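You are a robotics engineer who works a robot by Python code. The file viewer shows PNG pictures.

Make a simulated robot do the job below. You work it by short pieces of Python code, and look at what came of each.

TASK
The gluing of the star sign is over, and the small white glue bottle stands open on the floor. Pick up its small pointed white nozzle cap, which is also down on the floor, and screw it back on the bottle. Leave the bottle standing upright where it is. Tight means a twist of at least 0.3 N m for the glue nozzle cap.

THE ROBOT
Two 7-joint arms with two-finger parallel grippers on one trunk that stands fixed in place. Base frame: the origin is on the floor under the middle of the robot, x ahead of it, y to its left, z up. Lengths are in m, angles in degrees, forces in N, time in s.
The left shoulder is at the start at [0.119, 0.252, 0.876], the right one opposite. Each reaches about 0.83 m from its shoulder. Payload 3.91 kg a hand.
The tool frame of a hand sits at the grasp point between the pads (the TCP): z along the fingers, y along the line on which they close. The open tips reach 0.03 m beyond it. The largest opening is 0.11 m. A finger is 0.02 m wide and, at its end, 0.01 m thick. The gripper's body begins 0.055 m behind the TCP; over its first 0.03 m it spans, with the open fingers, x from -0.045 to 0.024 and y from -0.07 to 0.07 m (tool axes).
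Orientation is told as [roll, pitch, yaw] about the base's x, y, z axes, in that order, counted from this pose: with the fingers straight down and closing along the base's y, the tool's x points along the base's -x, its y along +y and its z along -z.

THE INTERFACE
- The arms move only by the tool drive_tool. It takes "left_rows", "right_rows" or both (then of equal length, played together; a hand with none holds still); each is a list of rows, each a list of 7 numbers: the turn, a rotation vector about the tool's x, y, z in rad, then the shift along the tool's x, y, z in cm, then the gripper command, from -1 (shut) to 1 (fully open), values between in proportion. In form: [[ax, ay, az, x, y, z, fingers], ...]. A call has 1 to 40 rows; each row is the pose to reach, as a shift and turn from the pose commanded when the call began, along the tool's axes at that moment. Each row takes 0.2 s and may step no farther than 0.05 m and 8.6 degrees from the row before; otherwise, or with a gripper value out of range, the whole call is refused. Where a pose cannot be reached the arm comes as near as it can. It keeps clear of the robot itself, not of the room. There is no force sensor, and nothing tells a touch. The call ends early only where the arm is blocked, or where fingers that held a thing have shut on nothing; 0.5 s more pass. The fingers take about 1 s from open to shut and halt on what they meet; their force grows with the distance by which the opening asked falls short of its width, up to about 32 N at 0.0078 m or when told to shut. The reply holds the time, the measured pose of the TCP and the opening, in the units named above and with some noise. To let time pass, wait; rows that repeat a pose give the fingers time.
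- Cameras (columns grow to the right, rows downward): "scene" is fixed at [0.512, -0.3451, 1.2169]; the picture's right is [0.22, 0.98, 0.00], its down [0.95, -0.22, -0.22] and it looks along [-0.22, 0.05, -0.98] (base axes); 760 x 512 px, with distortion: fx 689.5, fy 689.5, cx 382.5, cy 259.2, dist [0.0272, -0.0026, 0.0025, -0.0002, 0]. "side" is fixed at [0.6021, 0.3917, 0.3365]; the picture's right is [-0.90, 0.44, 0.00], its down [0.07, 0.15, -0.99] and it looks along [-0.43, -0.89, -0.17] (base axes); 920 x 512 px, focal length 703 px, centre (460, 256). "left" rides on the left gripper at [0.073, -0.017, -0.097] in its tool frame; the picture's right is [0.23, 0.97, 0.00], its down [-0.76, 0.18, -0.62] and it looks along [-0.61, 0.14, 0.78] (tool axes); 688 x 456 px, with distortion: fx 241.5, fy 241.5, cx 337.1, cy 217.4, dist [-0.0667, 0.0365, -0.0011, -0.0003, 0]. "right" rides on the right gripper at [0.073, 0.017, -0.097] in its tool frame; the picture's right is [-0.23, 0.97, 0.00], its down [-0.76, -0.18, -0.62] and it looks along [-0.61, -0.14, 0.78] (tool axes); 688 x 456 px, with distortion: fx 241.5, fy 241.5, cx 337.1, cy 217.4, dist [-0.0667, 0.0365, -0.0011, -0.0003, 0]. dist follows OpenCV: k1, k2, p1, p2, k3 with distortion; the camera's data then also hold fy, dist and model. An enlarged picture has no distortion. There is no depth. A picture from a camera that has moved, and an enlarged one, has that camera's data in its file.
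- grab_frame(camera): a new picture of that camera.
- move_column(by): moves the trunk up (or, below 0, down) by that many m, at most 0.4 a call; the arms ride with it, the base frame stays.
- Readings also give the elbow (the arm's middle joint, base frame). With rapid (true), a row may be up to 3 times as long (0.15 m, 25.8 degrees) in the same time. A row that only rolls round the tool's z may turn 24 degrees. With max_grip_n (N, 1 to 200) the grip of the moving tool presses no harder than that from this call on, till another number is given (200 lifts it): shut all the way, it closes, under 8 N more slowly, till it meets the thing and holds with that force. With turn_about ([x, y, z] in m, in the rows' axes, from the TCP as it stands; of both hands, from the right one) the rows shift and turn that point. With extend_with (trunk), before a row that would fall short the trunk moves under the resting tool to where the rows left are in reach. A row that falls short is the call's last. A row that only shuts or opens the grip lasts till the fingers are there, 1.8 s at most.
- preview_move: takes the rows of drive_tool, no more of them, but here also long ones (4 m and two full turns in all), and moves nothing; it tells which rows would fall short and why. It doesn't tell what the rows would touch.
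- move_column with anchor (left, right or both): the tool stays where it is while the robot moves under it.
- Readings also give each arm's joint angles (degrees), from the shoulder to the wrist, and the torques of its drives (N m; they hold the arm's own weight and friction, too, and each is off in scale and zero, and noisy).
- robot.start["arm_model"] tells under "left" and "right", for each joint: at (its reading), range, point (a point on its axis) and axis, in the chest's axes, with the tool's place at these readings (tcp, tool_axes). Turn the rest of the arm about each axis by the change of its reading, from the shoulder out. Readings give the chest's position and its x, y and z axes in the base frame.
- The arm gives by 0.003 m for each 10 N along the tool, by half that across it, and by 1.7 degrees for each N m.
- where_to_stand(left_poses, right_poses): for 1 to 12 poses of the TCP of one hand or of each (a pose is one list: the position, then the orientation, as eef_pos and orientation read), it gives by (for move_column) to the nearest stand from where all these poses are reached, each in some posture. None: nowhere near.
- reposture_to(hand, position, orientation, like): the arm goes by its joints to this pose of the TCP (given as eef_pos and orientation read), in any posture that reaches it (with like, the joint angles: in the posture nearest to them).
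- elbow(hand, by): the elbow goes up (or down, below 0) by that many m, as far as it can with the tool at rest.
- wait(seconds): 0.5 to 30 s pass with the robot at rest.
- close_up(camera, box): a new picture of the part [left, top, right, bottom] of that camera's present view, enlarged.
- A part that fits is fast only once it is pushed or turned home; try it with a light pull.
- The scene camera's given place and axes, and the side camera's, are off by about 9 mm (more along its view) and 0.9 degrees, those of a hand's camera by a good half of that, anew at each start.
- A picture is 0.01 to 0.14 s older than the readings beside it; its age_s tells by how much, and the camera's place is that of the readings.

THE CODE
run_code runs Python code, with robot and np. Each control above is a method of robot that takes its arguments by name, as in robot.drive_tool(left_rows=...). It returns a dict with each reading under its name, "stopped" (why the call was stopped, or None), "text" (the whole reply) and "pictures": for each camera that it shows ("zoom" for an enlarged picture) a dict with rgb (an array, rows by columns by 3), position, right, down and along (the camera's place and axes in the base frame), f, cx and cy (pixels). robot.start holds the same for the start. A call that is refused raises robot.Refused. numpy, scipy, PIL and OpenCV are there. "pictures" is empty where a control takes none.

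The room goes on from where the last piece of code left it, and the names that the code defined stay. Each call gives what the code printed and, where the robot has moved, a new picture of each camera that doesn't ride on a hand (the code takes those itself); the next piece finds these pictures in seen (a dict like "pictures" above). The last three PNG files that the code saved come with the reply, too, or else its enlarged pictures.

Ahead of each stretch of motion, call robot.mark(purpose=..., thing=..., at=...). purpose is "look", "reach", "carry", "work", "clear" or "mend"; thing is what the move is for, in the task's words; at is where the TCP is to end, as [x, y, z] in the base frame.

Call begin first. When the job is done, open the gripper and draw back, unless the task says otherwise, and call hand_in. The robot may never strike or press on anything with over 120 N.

Request:
begin()

```text
The code runs in /workdir/runs/start0.
time: 0.0
left_eef_pos: [0.3004, -0.0072, 0.3449]
left_orientation: [-0.1, 0.1, 0.0]
left_finger_gap: 0.1096
left_joint angles: [29.4, -6.4, -41.6, 97.8, -13.4, -92.0, 39.7]
left_joint torques: [3.45, -6.01, -1.6, 5.12, 0.02, 0.02, 0.0]
left_elbow: [0.0637, 0.197, 0.5511]
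right_eef_pos: [0.2892, -0.3217, 0.3384]
right_orientation: [0.0, 0.0, 0.0]
right_finger_gap: 0.1101
right_joint angles: [14.2, 3.1, 10.0, 115.3, 7.4, -87.7, -7.8]
right_joint torques: [-0.32, 1.86, 0.69, 6.31, -0.02, -0.1, -0.05]
right_elbow: [-0.0107, -0.2759, 0.5727]
trunk travel left (down, up): [-0.142, 0.373]
chest position: [0.1033, -0.0004, 0.8899]
chest axes: [[0.7375, -0.0002, -0.6754], [0.0002, 1.0, 0.0], [0.6754, -0.0001, 0.7375]]
at 0 s; pictures: scene, side
```

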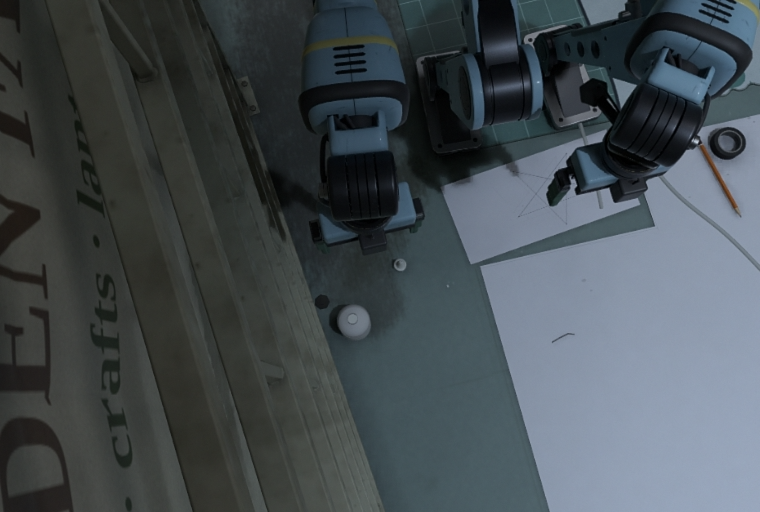

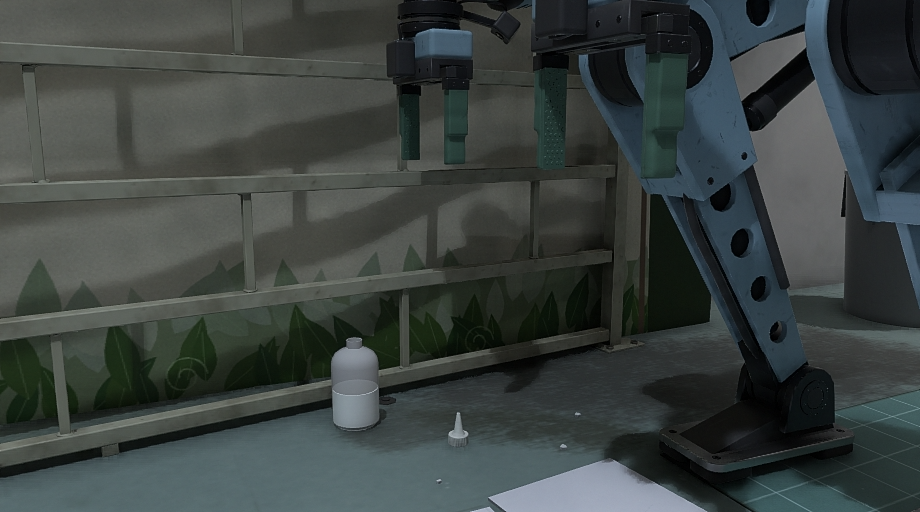

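```python
from PIL import Image
import json
print(robot.start.keys())
print(robot.start['text'] if 'text' in robot.start else '')
print(json.dumps(robot.start['arm_model'],default=str))
def save(p,name):
    Image.fromarray(p['rgb']).save(name)
def info(p):
    return {k:v for k,v in p.items() if k!='rgb'}
z1=robot.close_up(camera='side',box=[310,320,500,460])['pictures']['zoom']; save(z1,'z1.png'); print(info(z1), z1['rgb'].shape)
z2=robot.close_up(camera='scene',box=[300,240,440,360])['pictures']['zoom']; save(z2,'z2.png'); print(info(z2), z2['rgb'].shape)
r=robot.grab_frame(camera='right')['pictures']; print(r.keys()); pr0=r['right']; save(pr0,'r0.png'); print(info(pr0))
```

```text
dict_keys(['stopped', 'text', 'time', 'left_eef_pos', 'left_orientation', 'left_finger_gap', 'left_joint angles', 'left_joint torques', 'left_elbow', 'right_eef_pos', 'right_orientation', 'right_finger_gap', 'right_joint angles', 'right_joint torques', 'right_elbow', 'trunk travel left (down, up)', 'chest position', 'chest axes', 'pictures', 'arm_model'])
time: 0.0
left_eef_pos: [0.3004, -0.0072, 0.3449]
left_orientation: [-0.1, 0.1, 0.0]
left_finger_gap: 0.1096
left_joint angles: [29.4, -6.4, -41.6, 97.8, -13.4, -92.0, 39.7]
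left_joint torques: [3.45, -6.01, -1.6, 5.12, 0.02, 0.02, 0.0]
left_elbow: [0.0637, 0.197, 0.5511]
right_eef_pos: [0.2892, -0.3217, 0.3384]
right_orientation: [0.0, 0.0, 0.0]
right_finger_gap: 0.1101
right_joint angles: [14.2, 3.1, 10.0, 115.3, 7.4, -87.7, -7.8]
right_joint torques: [-0.32, 1.86, 0.69, 6.31, -0.02, -0.1, -0.05]
right_elbow: [-0.0107, -0.2759, 0.5727]
trunk travel left (down, up): [-0.142, 0.373]
chest position: [0.1033, -0.0004, 0.8899]
chest axes: [[0.7375, -0.0002, -0.6754], [0.0002, 1.0, 0.0], [0.6754, -0.0001, 0.7375]]
{"left": {"at": [29.42, -6.43, -41.55, 97.79, -13.39, -92.02, 39.65], "range": [[-66.0, 170.0], [-23.0, 147.0], [-147.0, 147.0], [2.0, 144.0], [-164.0, 164.0], [-115.0, 115.0], [-172.0, 172.0]], "point": [[0.02, 0.182, 0.0], [0.02, 0.252, 0.0], [0.0687, 0.2408, -0.0864], [0.2009, 0.195, -0.2751], [0.2713, 0.1263, -0.2454], [0.3849, -0.007, -0.1315], [0.422, -0.007, -0.172]], "axis": [[0.0, -1.0, 0.0], [0.8711, 0.0, 0.4912], [-0.4881, 0.1119, 0.8656], [-0.6189, -0.7436, -0.2528], [-0.5436, 0.6379, -0.5455], [-0.4708, -0.7698, -0.431], [-0.6753, 0.0, 0.7376]], "slides": [false, false, false, false, false, false, false], "tcp": [0.5132, -0.007, -0.2716], "tool_axes": [[-0.7376, 0.0002, -0.6753], [0.0001, 1.0, 0.0001], [0.6753, 0.0, -0.7376]]}, "right": {"at": [14.17, 3.07, 10.05, 115.27, 7.4, -87.75, -7.75], "range": [[-66.0, 170.0], [-23.0, 147.0], [-147.0, 147.0], [2.0, 144.0], [-164.0, 164.0], [-115.0, 115.0], [-172.0, 172.0]], "point": [[0.02, -0.182, 0.0], [0.02, -0.252, 0.0], [0.0444, -0.2573, -0.0967], [0.1299, -0.275, -0.3147], [0.2232, -0.292, -0.2749], [0.3813, -0.3201, -0.1413], [0.4184, -0.3201, -0.1819]], "axis": [[0.0, -1.0, 0.0], [-0.9696, 0.0, -0.2448], [0.2445, -0.0535, -0.9682], [-0.1821, -0.9832, 0.0084], [0.7569, -0.1347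, 0.6395], [-0.0997, -0.9909, -0.0907], [0.6751, -0.0004, -0.7377]], "slides": [false, false, false, false, false, false, false], "tcp": [0.5096, -0.3202, -0.2815], "tool_axes": [[-0.7377, -0.0001, -0.6751], [0.0002, 1.0, -0.0003], [0.6751, -0.0004, -0.7377]]}}
{'position': array([0.6021, 0.3917, 0.3365]), 'right': array([-0.8999,  0.436 ,  0.    ]), 'down': array([ 0.0724,  0.1494, -0.9861]), 'along': array([-0.43  , -0.8874, -0.166 ]), 'f': 2572.3, 'cx': 661.1, 'cy': -234.1, 'age_s': 0.119} (512, 920, 3)
{'position': array([ 0.512 , -0.3451,  1.2169]), 'right': array([0.222 , 0.9751, 0.    ]), 'down': array([ 0.9508, -0.2164, -0.2215]), 'along': array([-0.2159,  0.0492, -0.9752]), 'f': 2938.3, 'cx': 433.1, 'cy': 81.9, 'age_s': 0.094} (511, 760, 3)
dict_keys(['right'])
{'position': array([ 0.2176, -0.304 ,  0.4338]), 'right': array([ 2.278e-01,  9.737e-01, -8.000e-04]), 'down': array([ 0.7612, -0.1776,  0.6237]), 'along': array([ 0.6072, -0.1426, -0.7817]), 'f': 241.5, 'cx': 337.1, 'cy': 217.4, 'fy': 241.5, 'dist': array([-0.0667,  0.0365, -0.0011, -0.0003,  0.    ]), 'model': 'radial', 'age_s': 0.093}
at 0 s; pictures: z1.png, z2.png, r0.png
```

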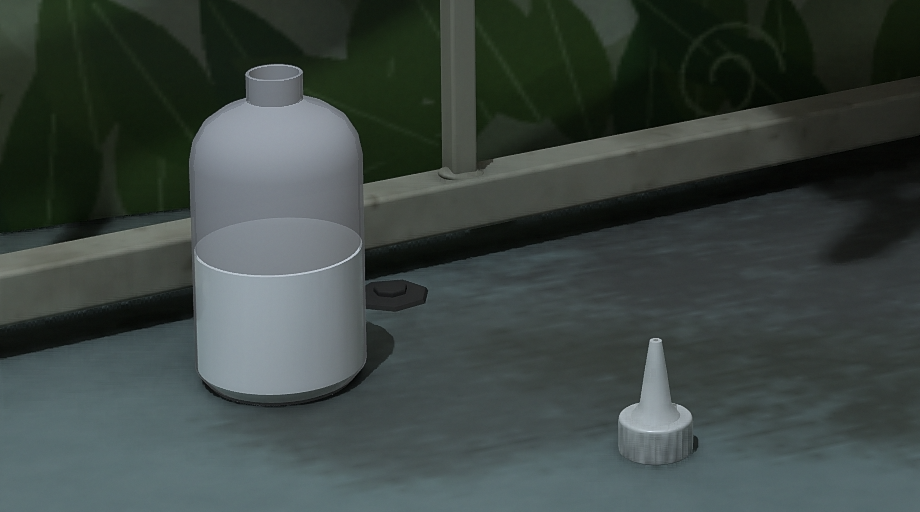

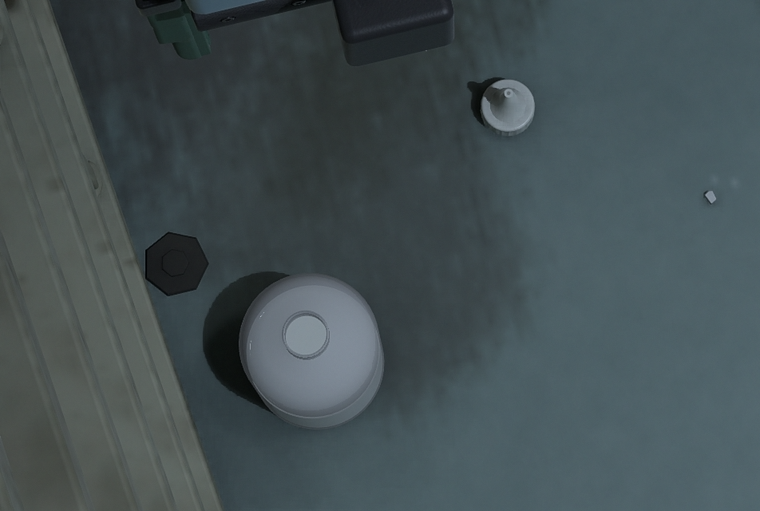

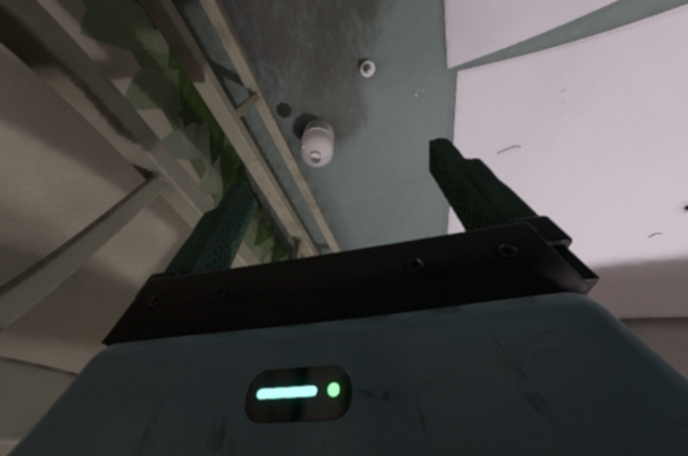

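```python
import cv2
from scipy.spatial.transform import Rotation as Rot
np.set_printoptions(precision=4,suppress=True)
def ray(p,u,v):
    f=p['f']; fy=p.get('fy',f)
    if 'dist' in p and p['dist'] is not None:
        K=np.array([[f,0,p['cx']],[0,fy,p['cy']],[0,0,1.]])
        x,y=cv2.undistortPoints(np.array([[[u,v]]],float),K,np.array(p['dist'],float))[0,0]
    else:
        x,y=(u-p['cx'])/f,(v-p['cy'])/fy
    d=np.array(p['along'])+x*np.array(p['right'])+y*np.array(p['down'])
    return np.array(p['position']),d/np.linalg.norm(d)
def onz(p,u,v,z=0):
    o,d=ray(p,u,v); return o+d*(z-o[2])/d[2]
def tri(*rays):
    A=np.zeros((3,3));b=np.zeros(3)
    for o,d in rays:
        M=np.eye(3)-np.outer(d,d);A+=M;b+=M@o
    x=np.linalg.solve(A,b)
    return x,[float(np.linalg.norm(np.cross(x-o,d))) for o,d in rays]
def proj(p,X):
    X=np.atleast_2d(X)-p['position']
    c=np.stack([X@p['right'],X@p['down'],X@p['along']],1)
    f=p['f']; fy=p.get('fy',f)
    K=np.array([[f,0,p['cx']],[0,fy,p['cy']],[0,0,1.]])
    return cv2.projectPoints(c,np.zeros(3),np.zeros(3),K,np.array(p.get('dist',np.zeros(5)),float))[0][:,0]
print('neck top',tri(ray(z1,274,72),ray(z2,306,335)), tri(ray(z1,274,72),ray(z2,306,335),ray(pr0,315,157)))
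print('cap tip',tri(ray(z1,655.5,340),ray(z2,508,93)))
print('cap base side',onz(z1,655,450),'scene',onz(z2,508,110),'hand',onz(pr0,367,69))
print('bottle base side',onz(z1,283,372),'scene',onz(z2,316,362))
print('bolt',onz(z1,390,297),onz(z2,176,264),onz(pr0,283,110))
S=robot.start['pictures']
for uv in [(0,478),(330,405),(600,345)]: print('rail bottom',onz(S['side'],*uv))
for uv in [(383,510),(330,350),(290,240)]: print('rail scene',onz(S['scene'],*uv,0.05))
pl0=robot.grab_frame(camera='left')['pictures']['left']; save(pl0,'l0.png')
z3=robot.close_up(camera='right',box=[270,50,400,180])['pictures']['zoom']; save(z3,'z3.png')
z4=robot.close_up(camera='side',box=[370,0,720,200])['pictures']['zoom']; save(z4,'z4.png')
```

```text
neck top (array([ 0.3618, -0.3605,  0.1092]), [0.00997389367484503, 0.009973893674845006]) (array([ 0.359 , -0.3653,  0.1066]), [0.011081124549217721, 0.010333756079994719, 0.00536991225506258])
cap tip (array([ 0.2748, -0.2612,  0.0424]), [0.011882113613141199, 0.011882113613141107])
cap base side [ 0.281  -0.2752  0.    ] scene [ 0.2615 -0.2555  0.    ] hand [ 0.2765 -0.27    0.    ]
bottle base side [ 0.365  -0.3823 -0.    ] scene [ 0.3482 -0.3577  0.    ]
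bolt [ 0.3106 -0.43    0.    ] [ 0.2949 -0.4061  0.    ] [ 0.3044 -0.4198  0.    ]
rail bottom [ 0.73   -0.4018  0.    ]
rail bottom [ 0.3792 -0.4488  0.    ]
rail bottom [-0.0922 -0.513   0.    ]
rail scene [ 0.6535 -0.3764  0.05  ]
rail scene [ 0.3868 -0.4071  0.05  ]
rail scene [ 0.1842 -0.436   0.05  ]
at 0 s; pictures: l0.png, z3.png, z4.png
```

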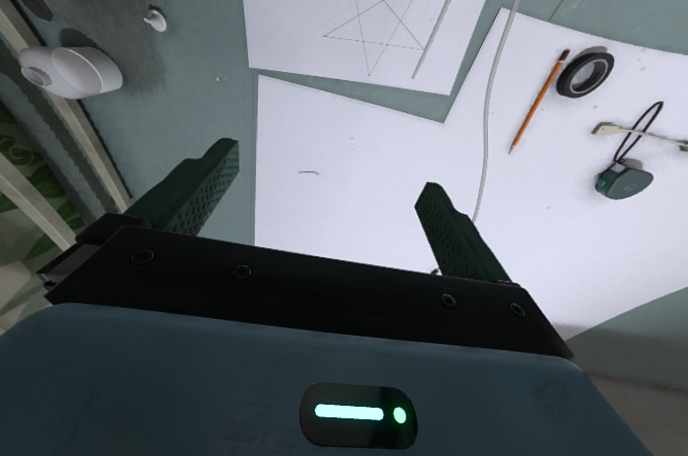

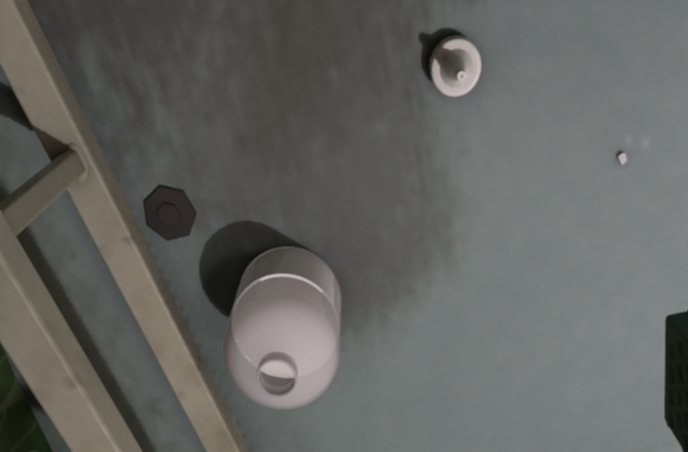

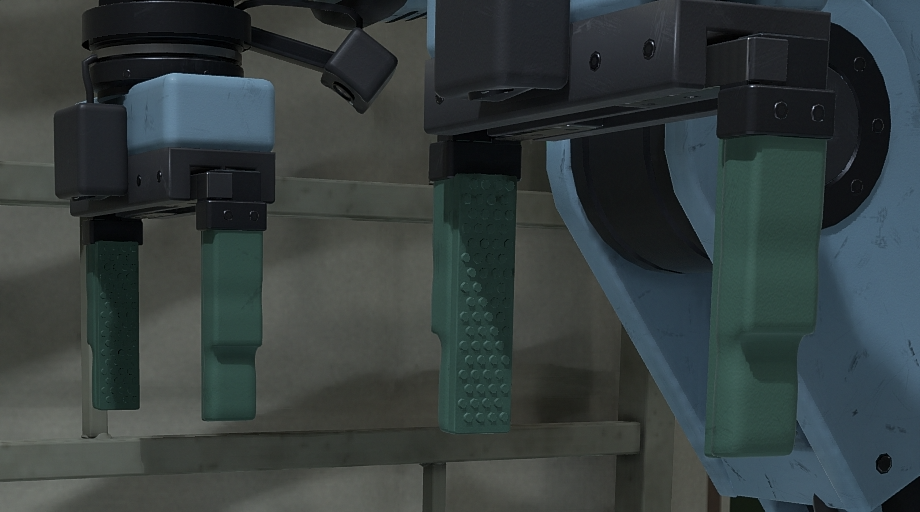

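```python
R0=np.diag([-1.,1,-1])
def ori2R(o): return Rot.from_euler('xyz',o,degrees=True).as_matrix()@R0
def R2ori(R): return Rot.from_matrix(R@R0.T).as_euler('xyz',degrees=True)
def Rside(az,el,flip=False):
    # approach direction with azimuth az, tilted el below the horizontal; fingers close horizontally
    a,e=np.radians([az,el])
    z=np.array([np.cos(a)*np.cos(e),np.sin(a)*np.cos(e),-np.sin(e)])
    y=np.array([-np.sin(a),np.cos(a),0])
    if flip: y=-y
    return np.stack([np.cross(y,z),y,z],1)
B=np.array([0.358,-0.372,0])
print(robot.where_to_stand(right_poses=[[0.276,-0.27,0.032,0,0,0],[0.358,-0.372,0.125,0,0,0]]))
for az in (-75,):
  for el in (30,45,55):
    for fl in (True,):
        R=Rside(az,el,fl)
        r=robot.where_to_stand(left_poses=[list(B+[0,0,0.06]-0.015*R[:,2])+list(R2ori(R))])
        print(az,el,fl,R[:,0],r['text'])
```

```text
{'stopped': None, 'text': 'by: -0.1', 'by': -0.1, 'pictures': {}}
-75 30 True [ 0.1294 -0.483   0.866 ] by: None
-75 45 True [ 0.183  -0.683   0.7071] by: None
-75 55 True [ 0.212  -0.7912  0.5736] by: None
at 0 s; pictures: scene, side
```

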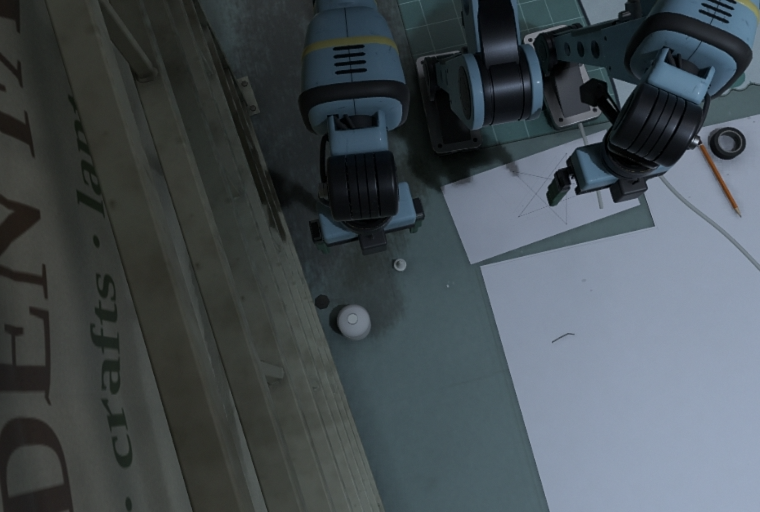

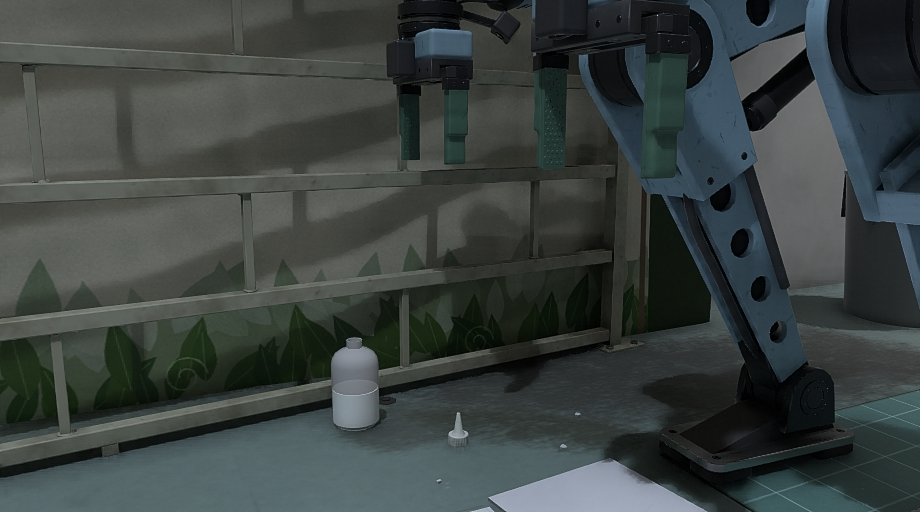

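```python
def zoom(cam,box,name=None,gam=0.7):
    p=robot.close_up(camera=cam,box=[int(b) for b in box])['pictures']['zoom']
    if name: Image.fromarray((255*(p['rgb']/255.)**gam).astype(np.uint8)).save(name)
    return p
a1=zoom('side',[180,160,620,440],'a1.png')
a2=zoom('scene',[130,200,480,460],'a2.png')
a3=zoom('right',[0,0,400,280],'a3.png')
```

```text
at 0 s; pictures: a1.png, a2.png, a3.png
```

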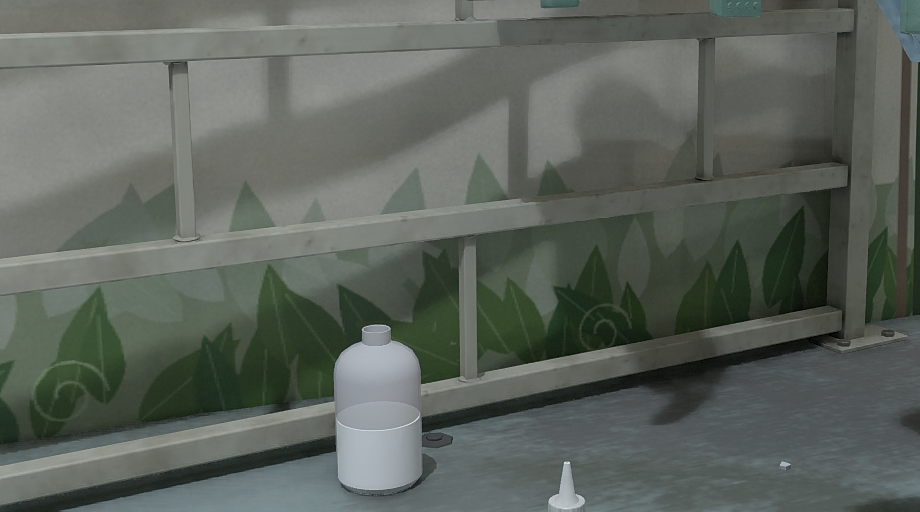

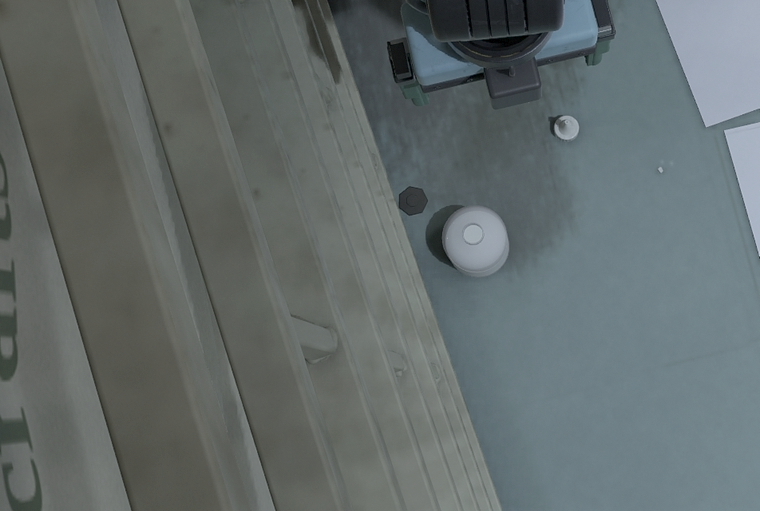

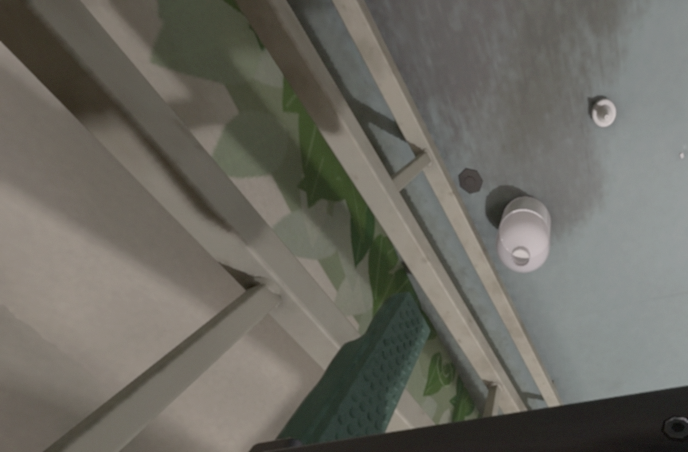

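```python
from PIL import ImageDraw
base={'scene':S['scene'],'side':S['side'],'left':pl0,'right':pr0}
def patch(cam,uv,half=20,size=240,b=None):
    b=b or base[cam]
    H,W=b['rgb'].shape[:2]
    w,h=W/12,H/12
    u=min(max(uv[0],w),W-w); v=min(max(uv[1],h),H-h)
    p=robot.close_up(camera=cam,box=[int(u-w),int(v-h),int(u+w),int(v+h)])['pictures']['zoom']
    o,d=ray(b,*uv); c=proj(p,o+d)[0]
    x0=int(c[0]-size/2); y0=int(c[1]-size/2)
    im=Image.fromarray((255*(p['rgb']/255.)**0.7).astype(np.uint8)).crop((x0,y0,x0+size,y0+size))
    q=dict(p); q['cx']=p['cx']-x0; q['cy']=p['cy']-y0; q['rgb']=np.array(im)
    return q
def montage(ps,name,ncol):
    s=ps[0]['rgb'].shape[0]; n=len(ps); nr=(n+ncol-1)//ncol
    M=np.zeros((nr*s,ncol*s,3),np.uint8); out=[]
    for i,p in enumerate(ps):
        r,c=divmod(i,ncol); M[r*s:(r+1)*s,c*s:(c+1)*s]=p['rgb']
        q=dict(p); q['cx']+=c*s; q['cy']+=r*s; out.append(q)
    Image.fromarray(M).save(name); return out
F={'scene':[(352,319),(400,262),(321,302),(447,286),(471,264),(481,266)],
   'side':[(354,339),(458,413),(386,401),(439,481),(488,497),(490,508)],
   'right':[(315,157),(368,71),(283,110),(416,95),(447,68),(456,71)],
   'left':[(30,76),(144,19),(33,47),(218,78),(249,68),(258,74)]}
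m1=montage([patch(c,F[c][i]) for i in range(3) for c in F],'m1.png',4)
m2=montage([patch(c,F[c][i]) for i in range(3,6) for c in F],'m2.png',4)
```

```text
at 0 s; pictures: m1.png, m2.png
```

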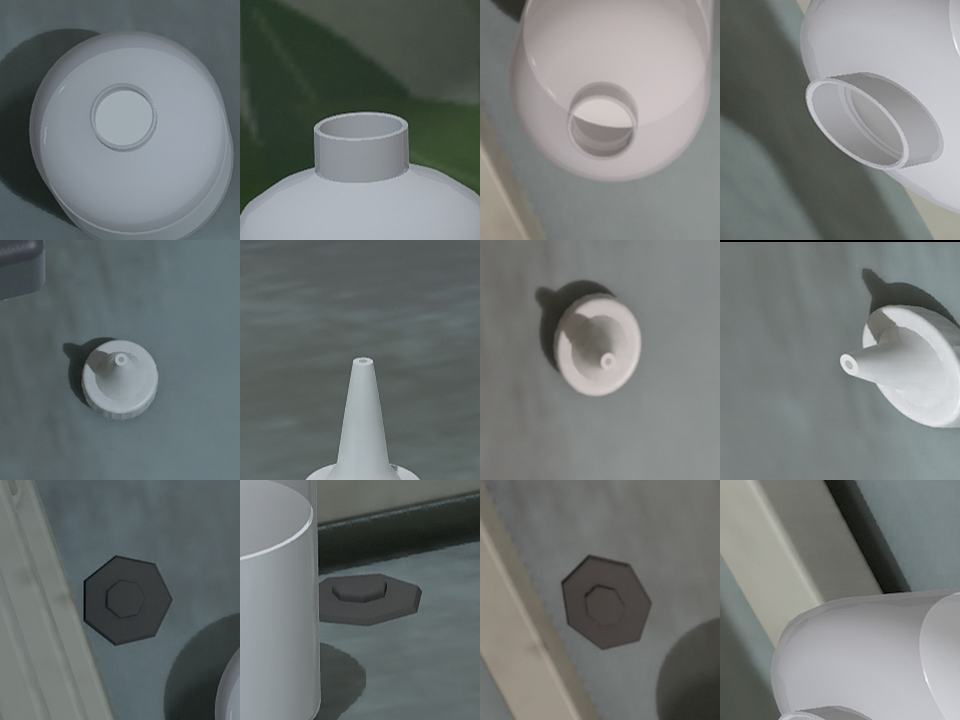

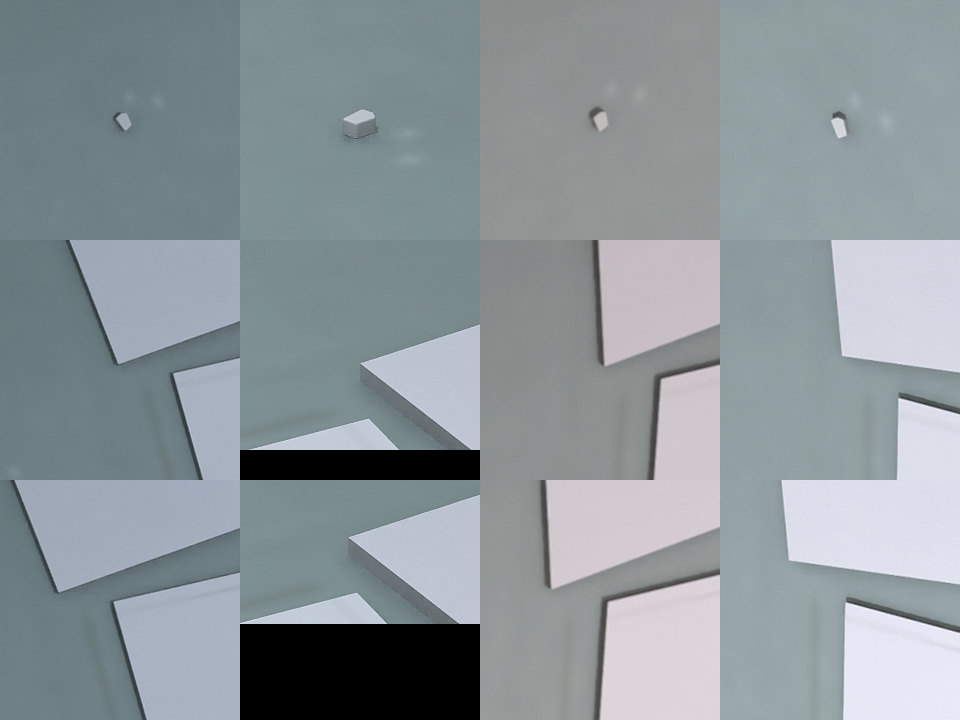

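```python
obs=[] # (cam, name, pic, u, v)
cams=['scene','side','right','left']
def add(name,ps,uvs,cs=cams):
    for c,p,uv in zip(cs,ps,uvs):
        if uv is not None: obs.append((c,name,{k:v for k,v in p.items() if k!='rgb'},uv[0],uv[1]))
add('neck',m1[0:4],[(123.5,117),(361,125.5),(601.5,124.5),(857,123.5)])
add('tip',m1[4:8],[(121,359.5),(363,361),(607.5,361.5),(849,364.5)])
add('bolt',m1[8:12],[(124,599),(359,584),(604.5,606),None])
add('speck',m2[0:4],[(123.5,121.5),(359,117),(600.5,120.5),(839,128)])
add('spotA',m2[0:4],[(129,96),(407,134),(611,90),(854,101)])
add('spotB',m2[0:4],[(158,101),(410,160),(640,94),(885,121)])
add('pc1',m2[4:8],[(119,363),(360,364),(605,366),(842,356)])
add('pc2',m2[4:8],[(174,373.5),(369,419),(661,378),(899,398)])
m3=montage([patch('side',(410,158),size=320),patch('side',(455,162),size=320),patch('side',(552,166),size=320),
            patch('side',(660,175),size=320),patch('right',(438,145),size=320),patch('right',(245,188),size=320),
            patch('left',(230,145),size=320),patch('left',(432,190),size=320),patch('side',(404,365),size=320)],'m3.png',3)
m4=montage([patch('right',(256,96),size=320),patch('right',(158,178),size=320),patch('right',(297,240),size=320),
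            patch('side',(250,290),size=320),patch('side',(402,168),size=320),patch('side',(620,346),size=320),
            patch('scene',(248,96),size=320),patch('scene',(443,186),size=320),patch('side',(614,459),size=320)],'m4.png',3)
```

```text
at 0 s; pictures: m3.png, m4.png
```

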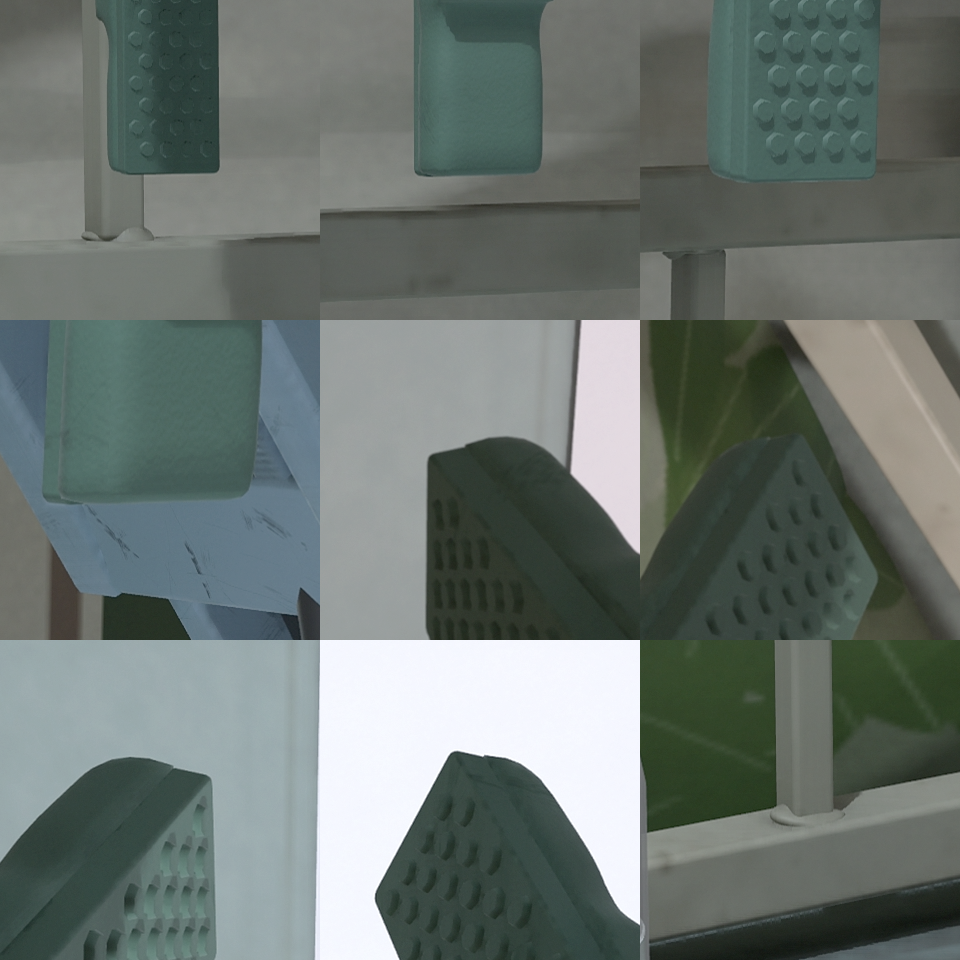

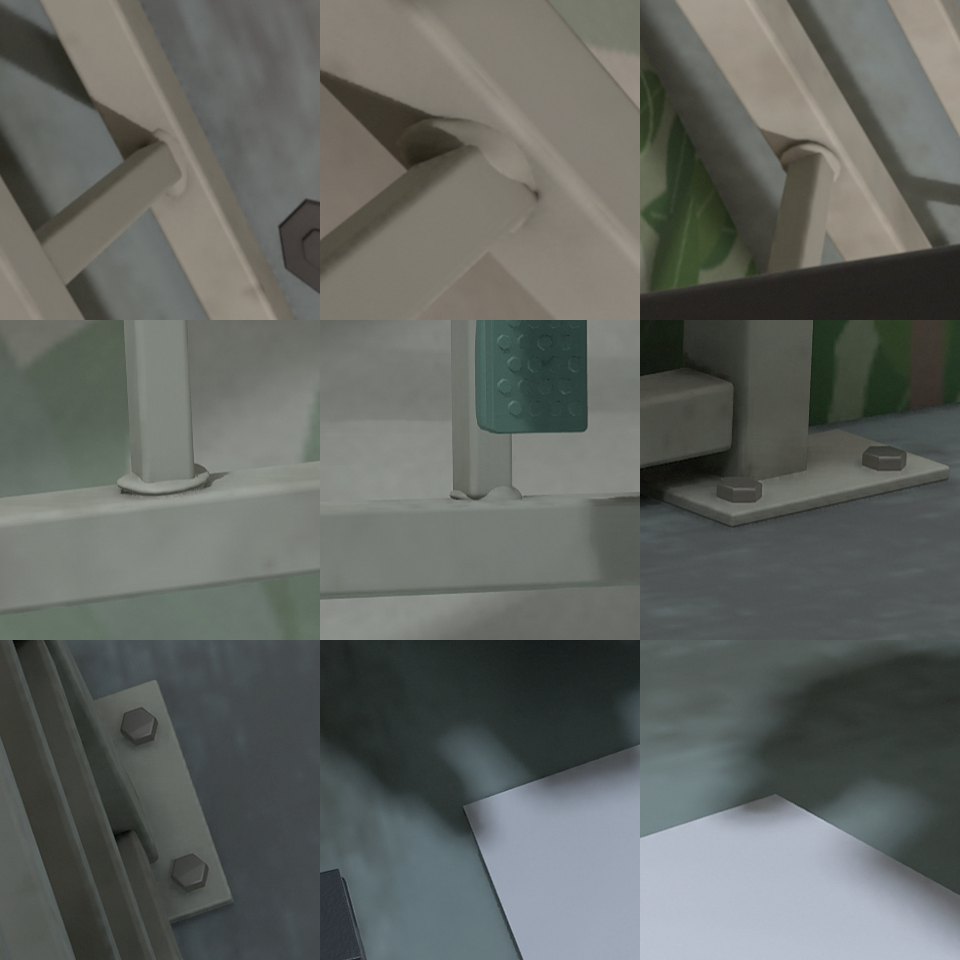

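```python
from scipy.optimize import least_squares
add('post1',[m3[8],m4[0]],[(812,814),(173,161)],['side','right'])
add('post2',[m4[3],m4[2]],[(168,480),(829,164)],['side','right'])
add('post3',[m4[4],m4[1]],[(491,499),(506,170)],['side','right'])
add('pb1',[m4[5],m4[6]],[(740,484),(189,870)],['side','scene'])
add('pb2',[m4[5],m4[6]],[(884,452),(139,724)],['side','scene'])
add('pc3',[m4[8],m4[7]],[(776,795),(465,806)],['side','scene'])
st=robot.start
T0={h:(np.array(st[h+'_eef_pos']),ori2R(st[h+'_orientation']),st[h+'_finger_gap']) for h in('left','right')}
# finger corner obs: cam, pic, uv, (p,R,gap), sx, sy
fobs=[('side',m3[0],(130,174),T0['right'],-1,-1),('side',m3[0],(219,173),T0['right'],1,-1),
      ('side',m3[1],(414,175),T0['right'],-1,1),
      ('side',m3[2],(748,182),T0['left'],-1,-1),('side',m3[2],(876,180),T0['left'],1,-1),
      ('side',m3[3],(42,502),T0['left'],-1,1),
      ('right',m3[4],(427,455),T0['right'],1,1),('right',m3[5],(802,433),T0['right'],1,-1),('right',m3[5],(880,577),T0['right'],-1,-1),
      ('left',m3[6],(212,775),T0['left'],1,-1),('left',m3[7],(453,749),T0['left'],1,1),('left',m3[7],(373,897),T0['left'],-1,1)]
def corr(p,c):
    # c: 6 numbers in camera axes (rotvec, shift)
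    A=np.stack([p['right'],p['down'],p['along']],1)
    U,_,Vt=np.linalg.svd(A);A=U@Vt
    A2=A@Rot.from_rotvec(c[:3]).as_matrix()
    q=dict(p);q['position']=p['position']+A@c[3:];q['right'],q['down'],q['along']=A2.T
    return q
floorpts={'spotA':0,'spotB':0}
def BA(verbose=True):
    global CC,PT,FP
    names=sorted({o[1] for o in obs})
    X0=[tri(*[ray(o[2],o[3],o[4]) for o in obs if o[1]==n])[0] for n in names]
    x0=np.r_[np.zeros(24),0.01,0.03,0,np.ravel(X0)]
    def res(x):
        C=dict(zip(cams,x[:24].reshape(4,6)));w,tz,dy=x[24:27];P=dict(zip(names,x[27:].reshape(-1,3)));r=[]
        for c,n,p,u,v in obs:
            q=corr(p,C[c]);o,d=ray(q,u,v);r+=list(np.cross(P[n]-o,d)/0.0004)
        for c,p,uv,(t,R,g),sx,sy in fobs:
            q=corr(p,C[c]);o,d=ray(q,*uv);X=t+R@np.array([sx*w,sy*(g/2+dy),tz]);r+=list(np.cross(X-o,d)/0.0004)
        for c in cams:
            k=1 if c in('scene','side') else .55
            r+=list(C[c][:3]/np.radians(0.6*k))+list(C[c][3:]/(np.array([.006,.006,.009])*k))
        r+=[(w-.01)/.001,(tz-.03)/.001,dy/.001]
        for n,z in floorpts.items(): r.append((P[n][2]-z)/.0003)
        r.append((P['pc1'][2]-P['pc3'][2])/.0003)
        return np.array(r)
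    s=least_squares(res,x0,x_scale=0.001);x=s.x
    CC=dict(zip(cams,x[:24].reshape(4,6)));PT=dict(zip(names,x[27:].reshape(-1,3)));FP=x[24:27]
    sd=np.sqrt(np.diag(np.linalg.inv(s.jac.T@s.jac)))[27:].reshape(-1,3)
    if verbose:
        for c in cams: print(c,np.degrees(CC[c][:3]),CC[c][3:])
        print(FP)
        for n,e in zip(names,sd): print(n,PT[n],e)
        n=len(obs)+len(fobs); print(np.linalg.norm(s.fun[:3*n].reshape(-1,3),axis=1)*0.4)
BA()
def cp(c,p): return corr(p,CC[c])
```

```text
scene [-0.8048 -0.2547  0.8917] [-0.0039  0.0023  0.0007]
side [-0.6991 -0.0337 -0.3644] [ 0.0029 -0.0075  0.0022]
right [-0.2673  0.106  -0.0244] [-0.0003  0.0041 -0.0023]
left [ 0.1401 -0.1671  0.0584] [0.0003 0.0054 0.0046]
[0.0096 0.031  0.0005]
bolt [ 0.3102 -0.4205  0.003 ] [0.0009 0.001  0.0006]
neck [ 0.365  -0.3722  0.1011] [0.0007 0.0008 0.0006]
pb1 [-0.0796 -0.4659  0.0073] [0.0016 0.0014 0.0013]
pb2 [-0.1317 -0.4714  0.0078] [0.0018 0.0015 0.0014]
pc1 [ 0.3078 -0.1462  0.0034] [0.0009 0.0007 0.0005]
pc2 [ 0.3144 -0.131   0.0031] [0.0009 0.0007 0.0005]
pc3 [ 0.1541 -0.1622  0.0035] [0.001  0.0009 0.0006]
post1 [ 0.2736 -0.4432  0.0321] [0.0009 0.001  0.0007]
post2 [ 0.4708 -0.4211  0.1605] [0.0007 0.0009 0.0008]
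post3 [ 0.2734 -0.4454  0.2903] [0.0004 0.0009 0.0008]
speck [ 0.3359 -0.1964  0.0026] [0.0009 0.0007 0.0005]
spotA [ 0.3288 -0.1927  0.    ] [0.0009 0.0007 0.0003]
spotB [ 0.332  -0.1846 -0.    ] [0.0009 0.0007 0.0003]
tip [ 0.2793 -0.2702  0.0348] [0.0008 0.0007 0.0005]
[0.2325 0.3101 0.6206 0.1672 0.1389 0.0807 0.2173 0.0582 0.2239 0.0523
 0.2166 0.1077 0.0712 0.0401 0.1234 0.3384 0.127  0.3004 0.0803 0.0053
 0.0661 0.1142 0.1418 0.1338 0.1893 0.0673 0.0222 0.2202 0.1437 0.2212
 0.1014 0.1922 0.1922 0.0592 0.0592 0.0416 0.0416 0.0591 0.0591 0.0187
 0.0187 0.1921 0.0935 0.4784 0.2789 0.5026 0.3317 0.4525 0.3402 0.2948
 0.1399 0.1182 0.3474 0.0642 0.1566]
at 0 s; pictures: none, as the robot has not moved
```

```python
b1=zoom('side',[370,0,550,100],'b1.png',0.6)
b2=zoom('scene',[240,80,500,260],'b2.png',0.6)
b3=zoom('side',[0,330,300,500],'b3.png',0.6)
```

```text
at 0 s; pictures: b1.png, b2.png, b3.png
```

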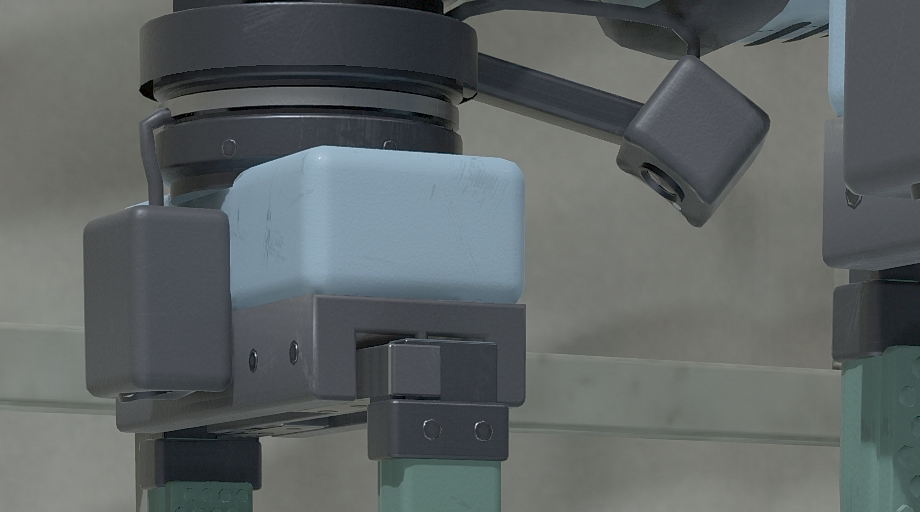

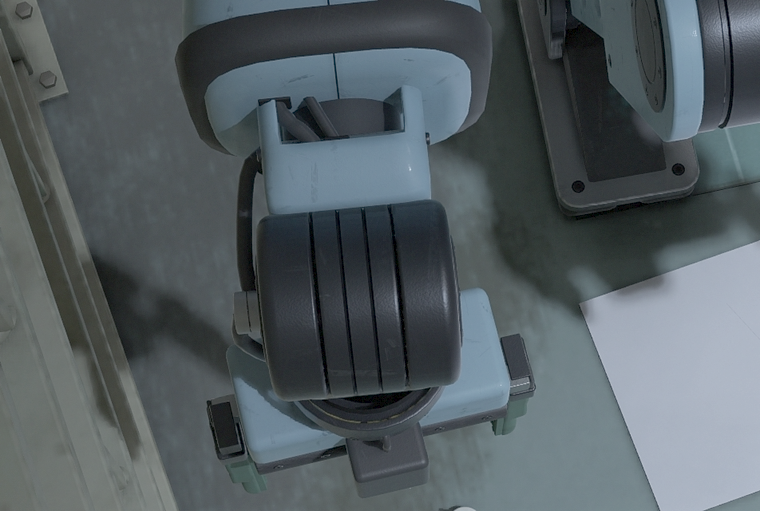

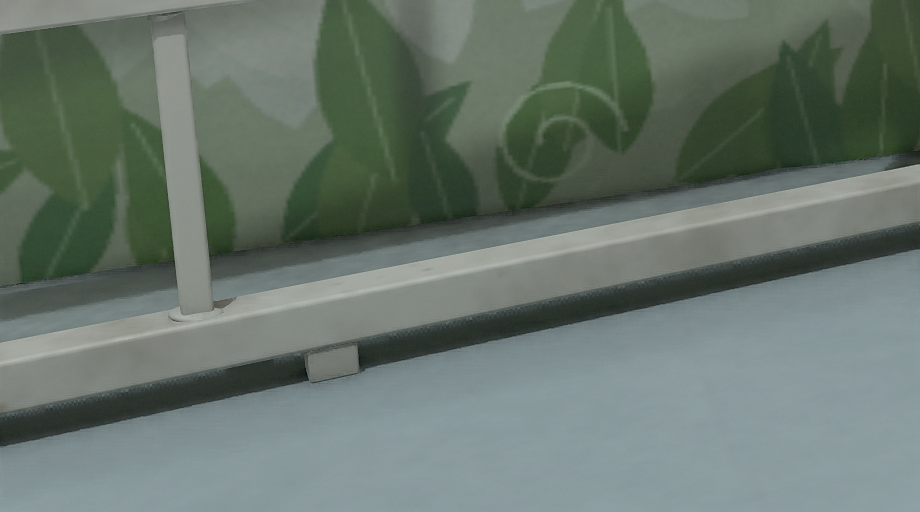

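```python
def onplane(p,u,v,pt,n):
    o,d=ray(p,u,v); return o+d*((np.array(pt)-o)@n)/(d@n)
q=cp('side',b3)
print('foot',onz(q,310,382),onz(q,359,373),'banner',onz(q,0,287),onz(q,900,155))
ang=np.radians(6.7); nr=np.array([-np.sin(ang),np.cos(ang),0])
N=PT['neck'].copy(); C=PT['tip'].copy()
for n in('post1','post2','post3'): print(n,(N-PT[n])@nr)
print('foot dist',(N-onz(q,335,378))@nr)
# bar top-front edge seen in right cam
qr=[cp('right',m) for m in m4[:3]]
for p,uv,z in [(qr[0],(195,150),.030),(qr[2],(880,165),.158),(qr[1],(565,130),.289)]: print('edge',(N-onz(p,*uv,z))@nr)
Pf=N-0.056*nr
qa=cp('side',a1)
for uv in [(376,222),(376,248),(376,27),(376,52)]: print('bar',onplane(qa,*uv,Pf,nr))
qs=cp('side',S['side'])
for uv in [(340,60),(340,76)]: print('bar4',onplane(qs,*uv,Pf,nr))
qb=cp('side',b1); t=T0['right'][0]
ey=np.array([0,1.,0])
for nme,uv,y in [('body bl',(313,400),.057),('body br',(526,404),.057),('blue top',(320,146),.057),('cam out',(771,120),.032),('cam low',(699,227),.03),('cam top',(692,55),.03),('ring l',(140,85),-.017),('ring r',(478,90),.017),('ring top',(478,25),.017)]:
    print(nme,onplane(qb,*uv,t+[0,y,0],ey)-t)
qc=cp('scene',b2)
for nme,uv,z in [('body',(258,473),.055),('body',(507,416),.055),('wristL',(258,310),.19),('wristR',(461,290),.19),('plug',(233,312),.19),('foreL',(178,60),.21),('foreR',(492,30),.21)]: print(nme,onz(qc,*uv,t[2]+z)-t)
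c1=zoom('side',[400,390,553,475],'c1.png'); c2=zoom('side',[280,315,433,400],'c2.png')
rs=[robot.grab_frame(camera='right') for i in range(3)]
print(rs[0]['text'])
```

```text
foot [ 0.6346 -0.3978  0.    ] [ 0.619  -0.3983  0.    ] banner [ 0.7438 -0.5373  0.    ] [ 0.3954 -0.5354  0.    ]
post1 0.059773058054382176
post2 0.06082315626620761
post3 0.06200237134838157
foot dist 0.05566483285884091
edge 0.05360972011864917
edge 0.04905129069886282
edge 0.05235663973389789
bar [ 0.3459 -0.4309  0.1572]
bar [ 0.3463 -0.4308  0.1393]
bar [ 0.343  -0.4312  0.2882]
bar [ 0.3434 -0.4312  0.2718]
bar4 [ 0.3576 -0.4295  0.421 ]
bar4 [ 0.358  -0.4294  0.403 ]
body bl [0.0247 0.057  0.0539]
body br [-0.0212  0.057   0.0547]
blue top [0.0232 0.057  0.101 ]
cam out [-0.0907  0.032   0.1165]
cam low [-0.075   0.03    0.0942]
cam top [-0.0726  0.03    0.1284]
ring l [ 0.0315 -0.017   0.1213]
ring r [-0.0297  0.017   0.1202]
ring top [-0.0296  0.017   0.1329]
body [ 0.0215 -0.0548  0.055 ]
body [0.0224 0.0558 0.055 ]
wristL [-0.0052 -0.0368  0.19  ]
wristR [0.0051 0.0374 0.19  ]
plug [-0.0066 -0.0459  0.19  ]
foreL [-0.099 -0.044  0.21 ]
foreR [-0.0829  0.0706  0.21  ]
taken
at 0 s; pictures: c1.png, c2.png
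```

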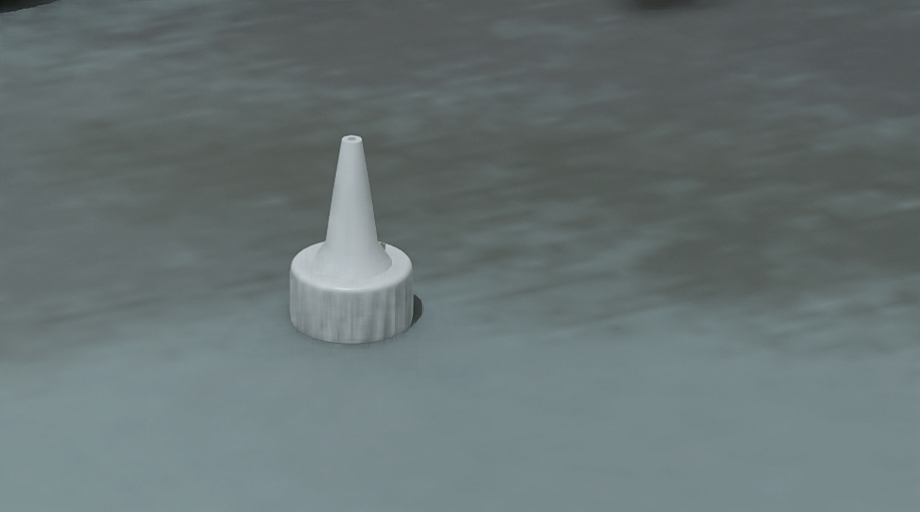

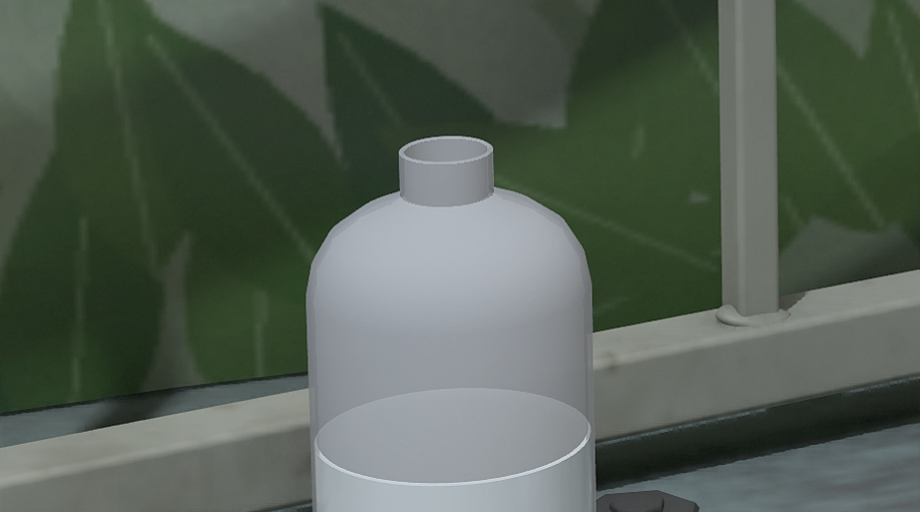

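```python
rp=[[C[0],C[1],0.033,0,0,30],[N[0],N[1],0.145,0,0,30],[N[0],N[1],0.115,0,0,30],[N[0],N[1],0.115,0,0,-70],[N[0],N[1],0.115,0,0,-170]]
print(robot.where_to_stand(right_poses=rp)['text'])
for P in ([0.36,-0.25,0.16],[0.36,-0.22,0.2],[0.36,-0.28,0.25],[0.34,-0.2,0.05]):
    R=Rside(-70,35,True)
    print(P,robot.where_to_stand(left_poses=[list(np.array(P)-0.01*R[:,2])+list(R2ori(R))])['text'])
cmd={h:[T0[h][0].copy(),T0[h][1].copy()] for h in T0}
def g2c(gap): return float(np.clip(gap/0.11*2-1,-1,1))
def mkrows(h,poses):
    p0,Rr=cmd[h]; rows=[]
    for p,R,g in poses:
        rows.append([float(v) for v in np.r_[Rot.from_matrix(Rr.T@R).as_rotvec(),100*Rr.T@(np.array(p)-p0),g]])
    return rows
def Ry(y): return ori2R([0,0,y])
print(robot.preview_move(right_rows=mkrows('right',[([C[0],C[1],z],Ry(30),0) for z in (0.2,0.1,0.06,0.033)]))['text'])
```

```text
by: -0.1
[0.36, -0.25, 0.16] by: None
[0.36, -0.22, 0.2] by: -0.1
[0.36, -0.28, 0.25] by: -0.1
[0.34, -0.2, 0.05] by: None
right hand would fall short: row 3, 4 (row 3: the arm is stretched; short by 0.005 m and 0.0 degrees; the last pose is in reach with the trunk moved by -0.1 m; with extend_with the robot looks for a place from which the rows are in reach)
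at 0 s; pictures: scene, side
```

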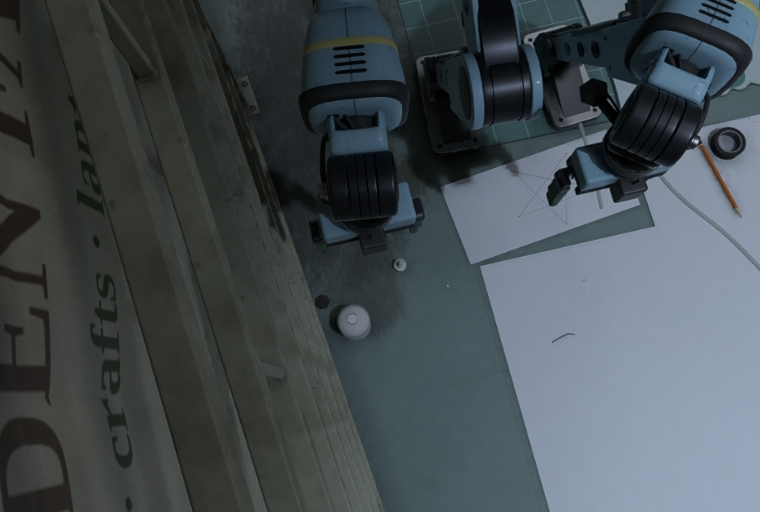

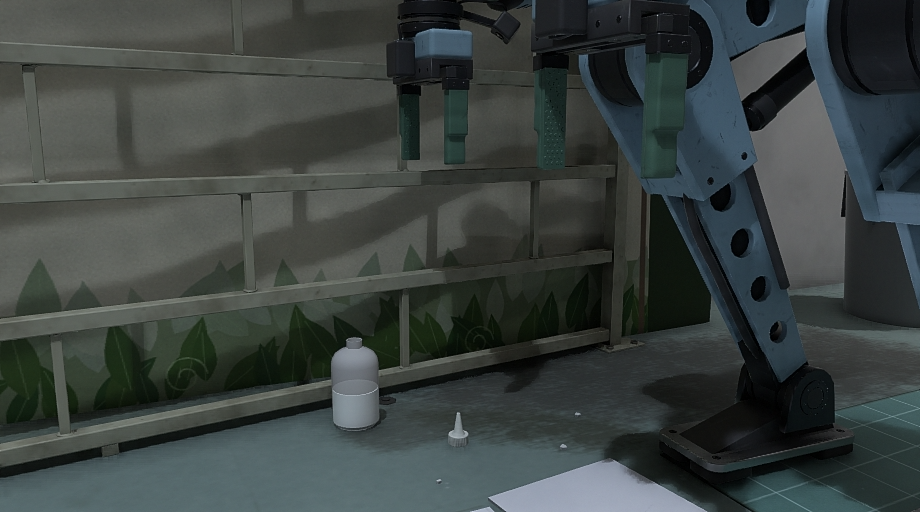

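```python
robot.mark(purpose='reach',thing='glue nozzle cap',at=[float(C[0]),float(C[1]),0.033])
r=robot.move_column(by=-0.1); print(r['text'])
```

```text
time: 1.3
left_eef_pos: [0.2986, -0.0068, 0.3336]
left_orientation: [-0.1, 0.1, 0.0]
left_finger_gap: 0.1096
left_joint angles: [32.5, -3.1, -45.6, 98.3, -9.7, -93.1, 44.3]
left_joint torques: [3.55, -6.34, -1.17, 5.42, 0.07, 0.05, -0.09]
left_elbow: [0.0819, 0.2102, 0.5388]
left hand out of reach, approached as far as the arm can: row 1 (row 1: the arm would meet the robot's body; short by 0.091 m and 0.0 degrees)
right_eef_pos: [0.2908, -0.3189, 0.3288]
right_orientation: [0.0, 0.0, 0.0]
right_finger_gap: 0.1101
right_joint angles: [14.2, 3.0, 10.2, 115.8, 7.5, -87.7, -7.8]
right_joint torques: [-0.56, 1.51, 0.59, 6.14, -0.07, -0.05, -0.04]
right_elbow: [-0.0158, -0.2753, 0.5625]
trunk travel left (down, up): [-0.133, 0.381]
chest position: [0.1077, 0.0002, 0.8786]
chest axes: [[0.7313, 0.0, -0.6821], [0.0, 1.0, 0.0], [0.6821, 0.0, 0.7313]]
at 1 s; pictures: scene, side
```

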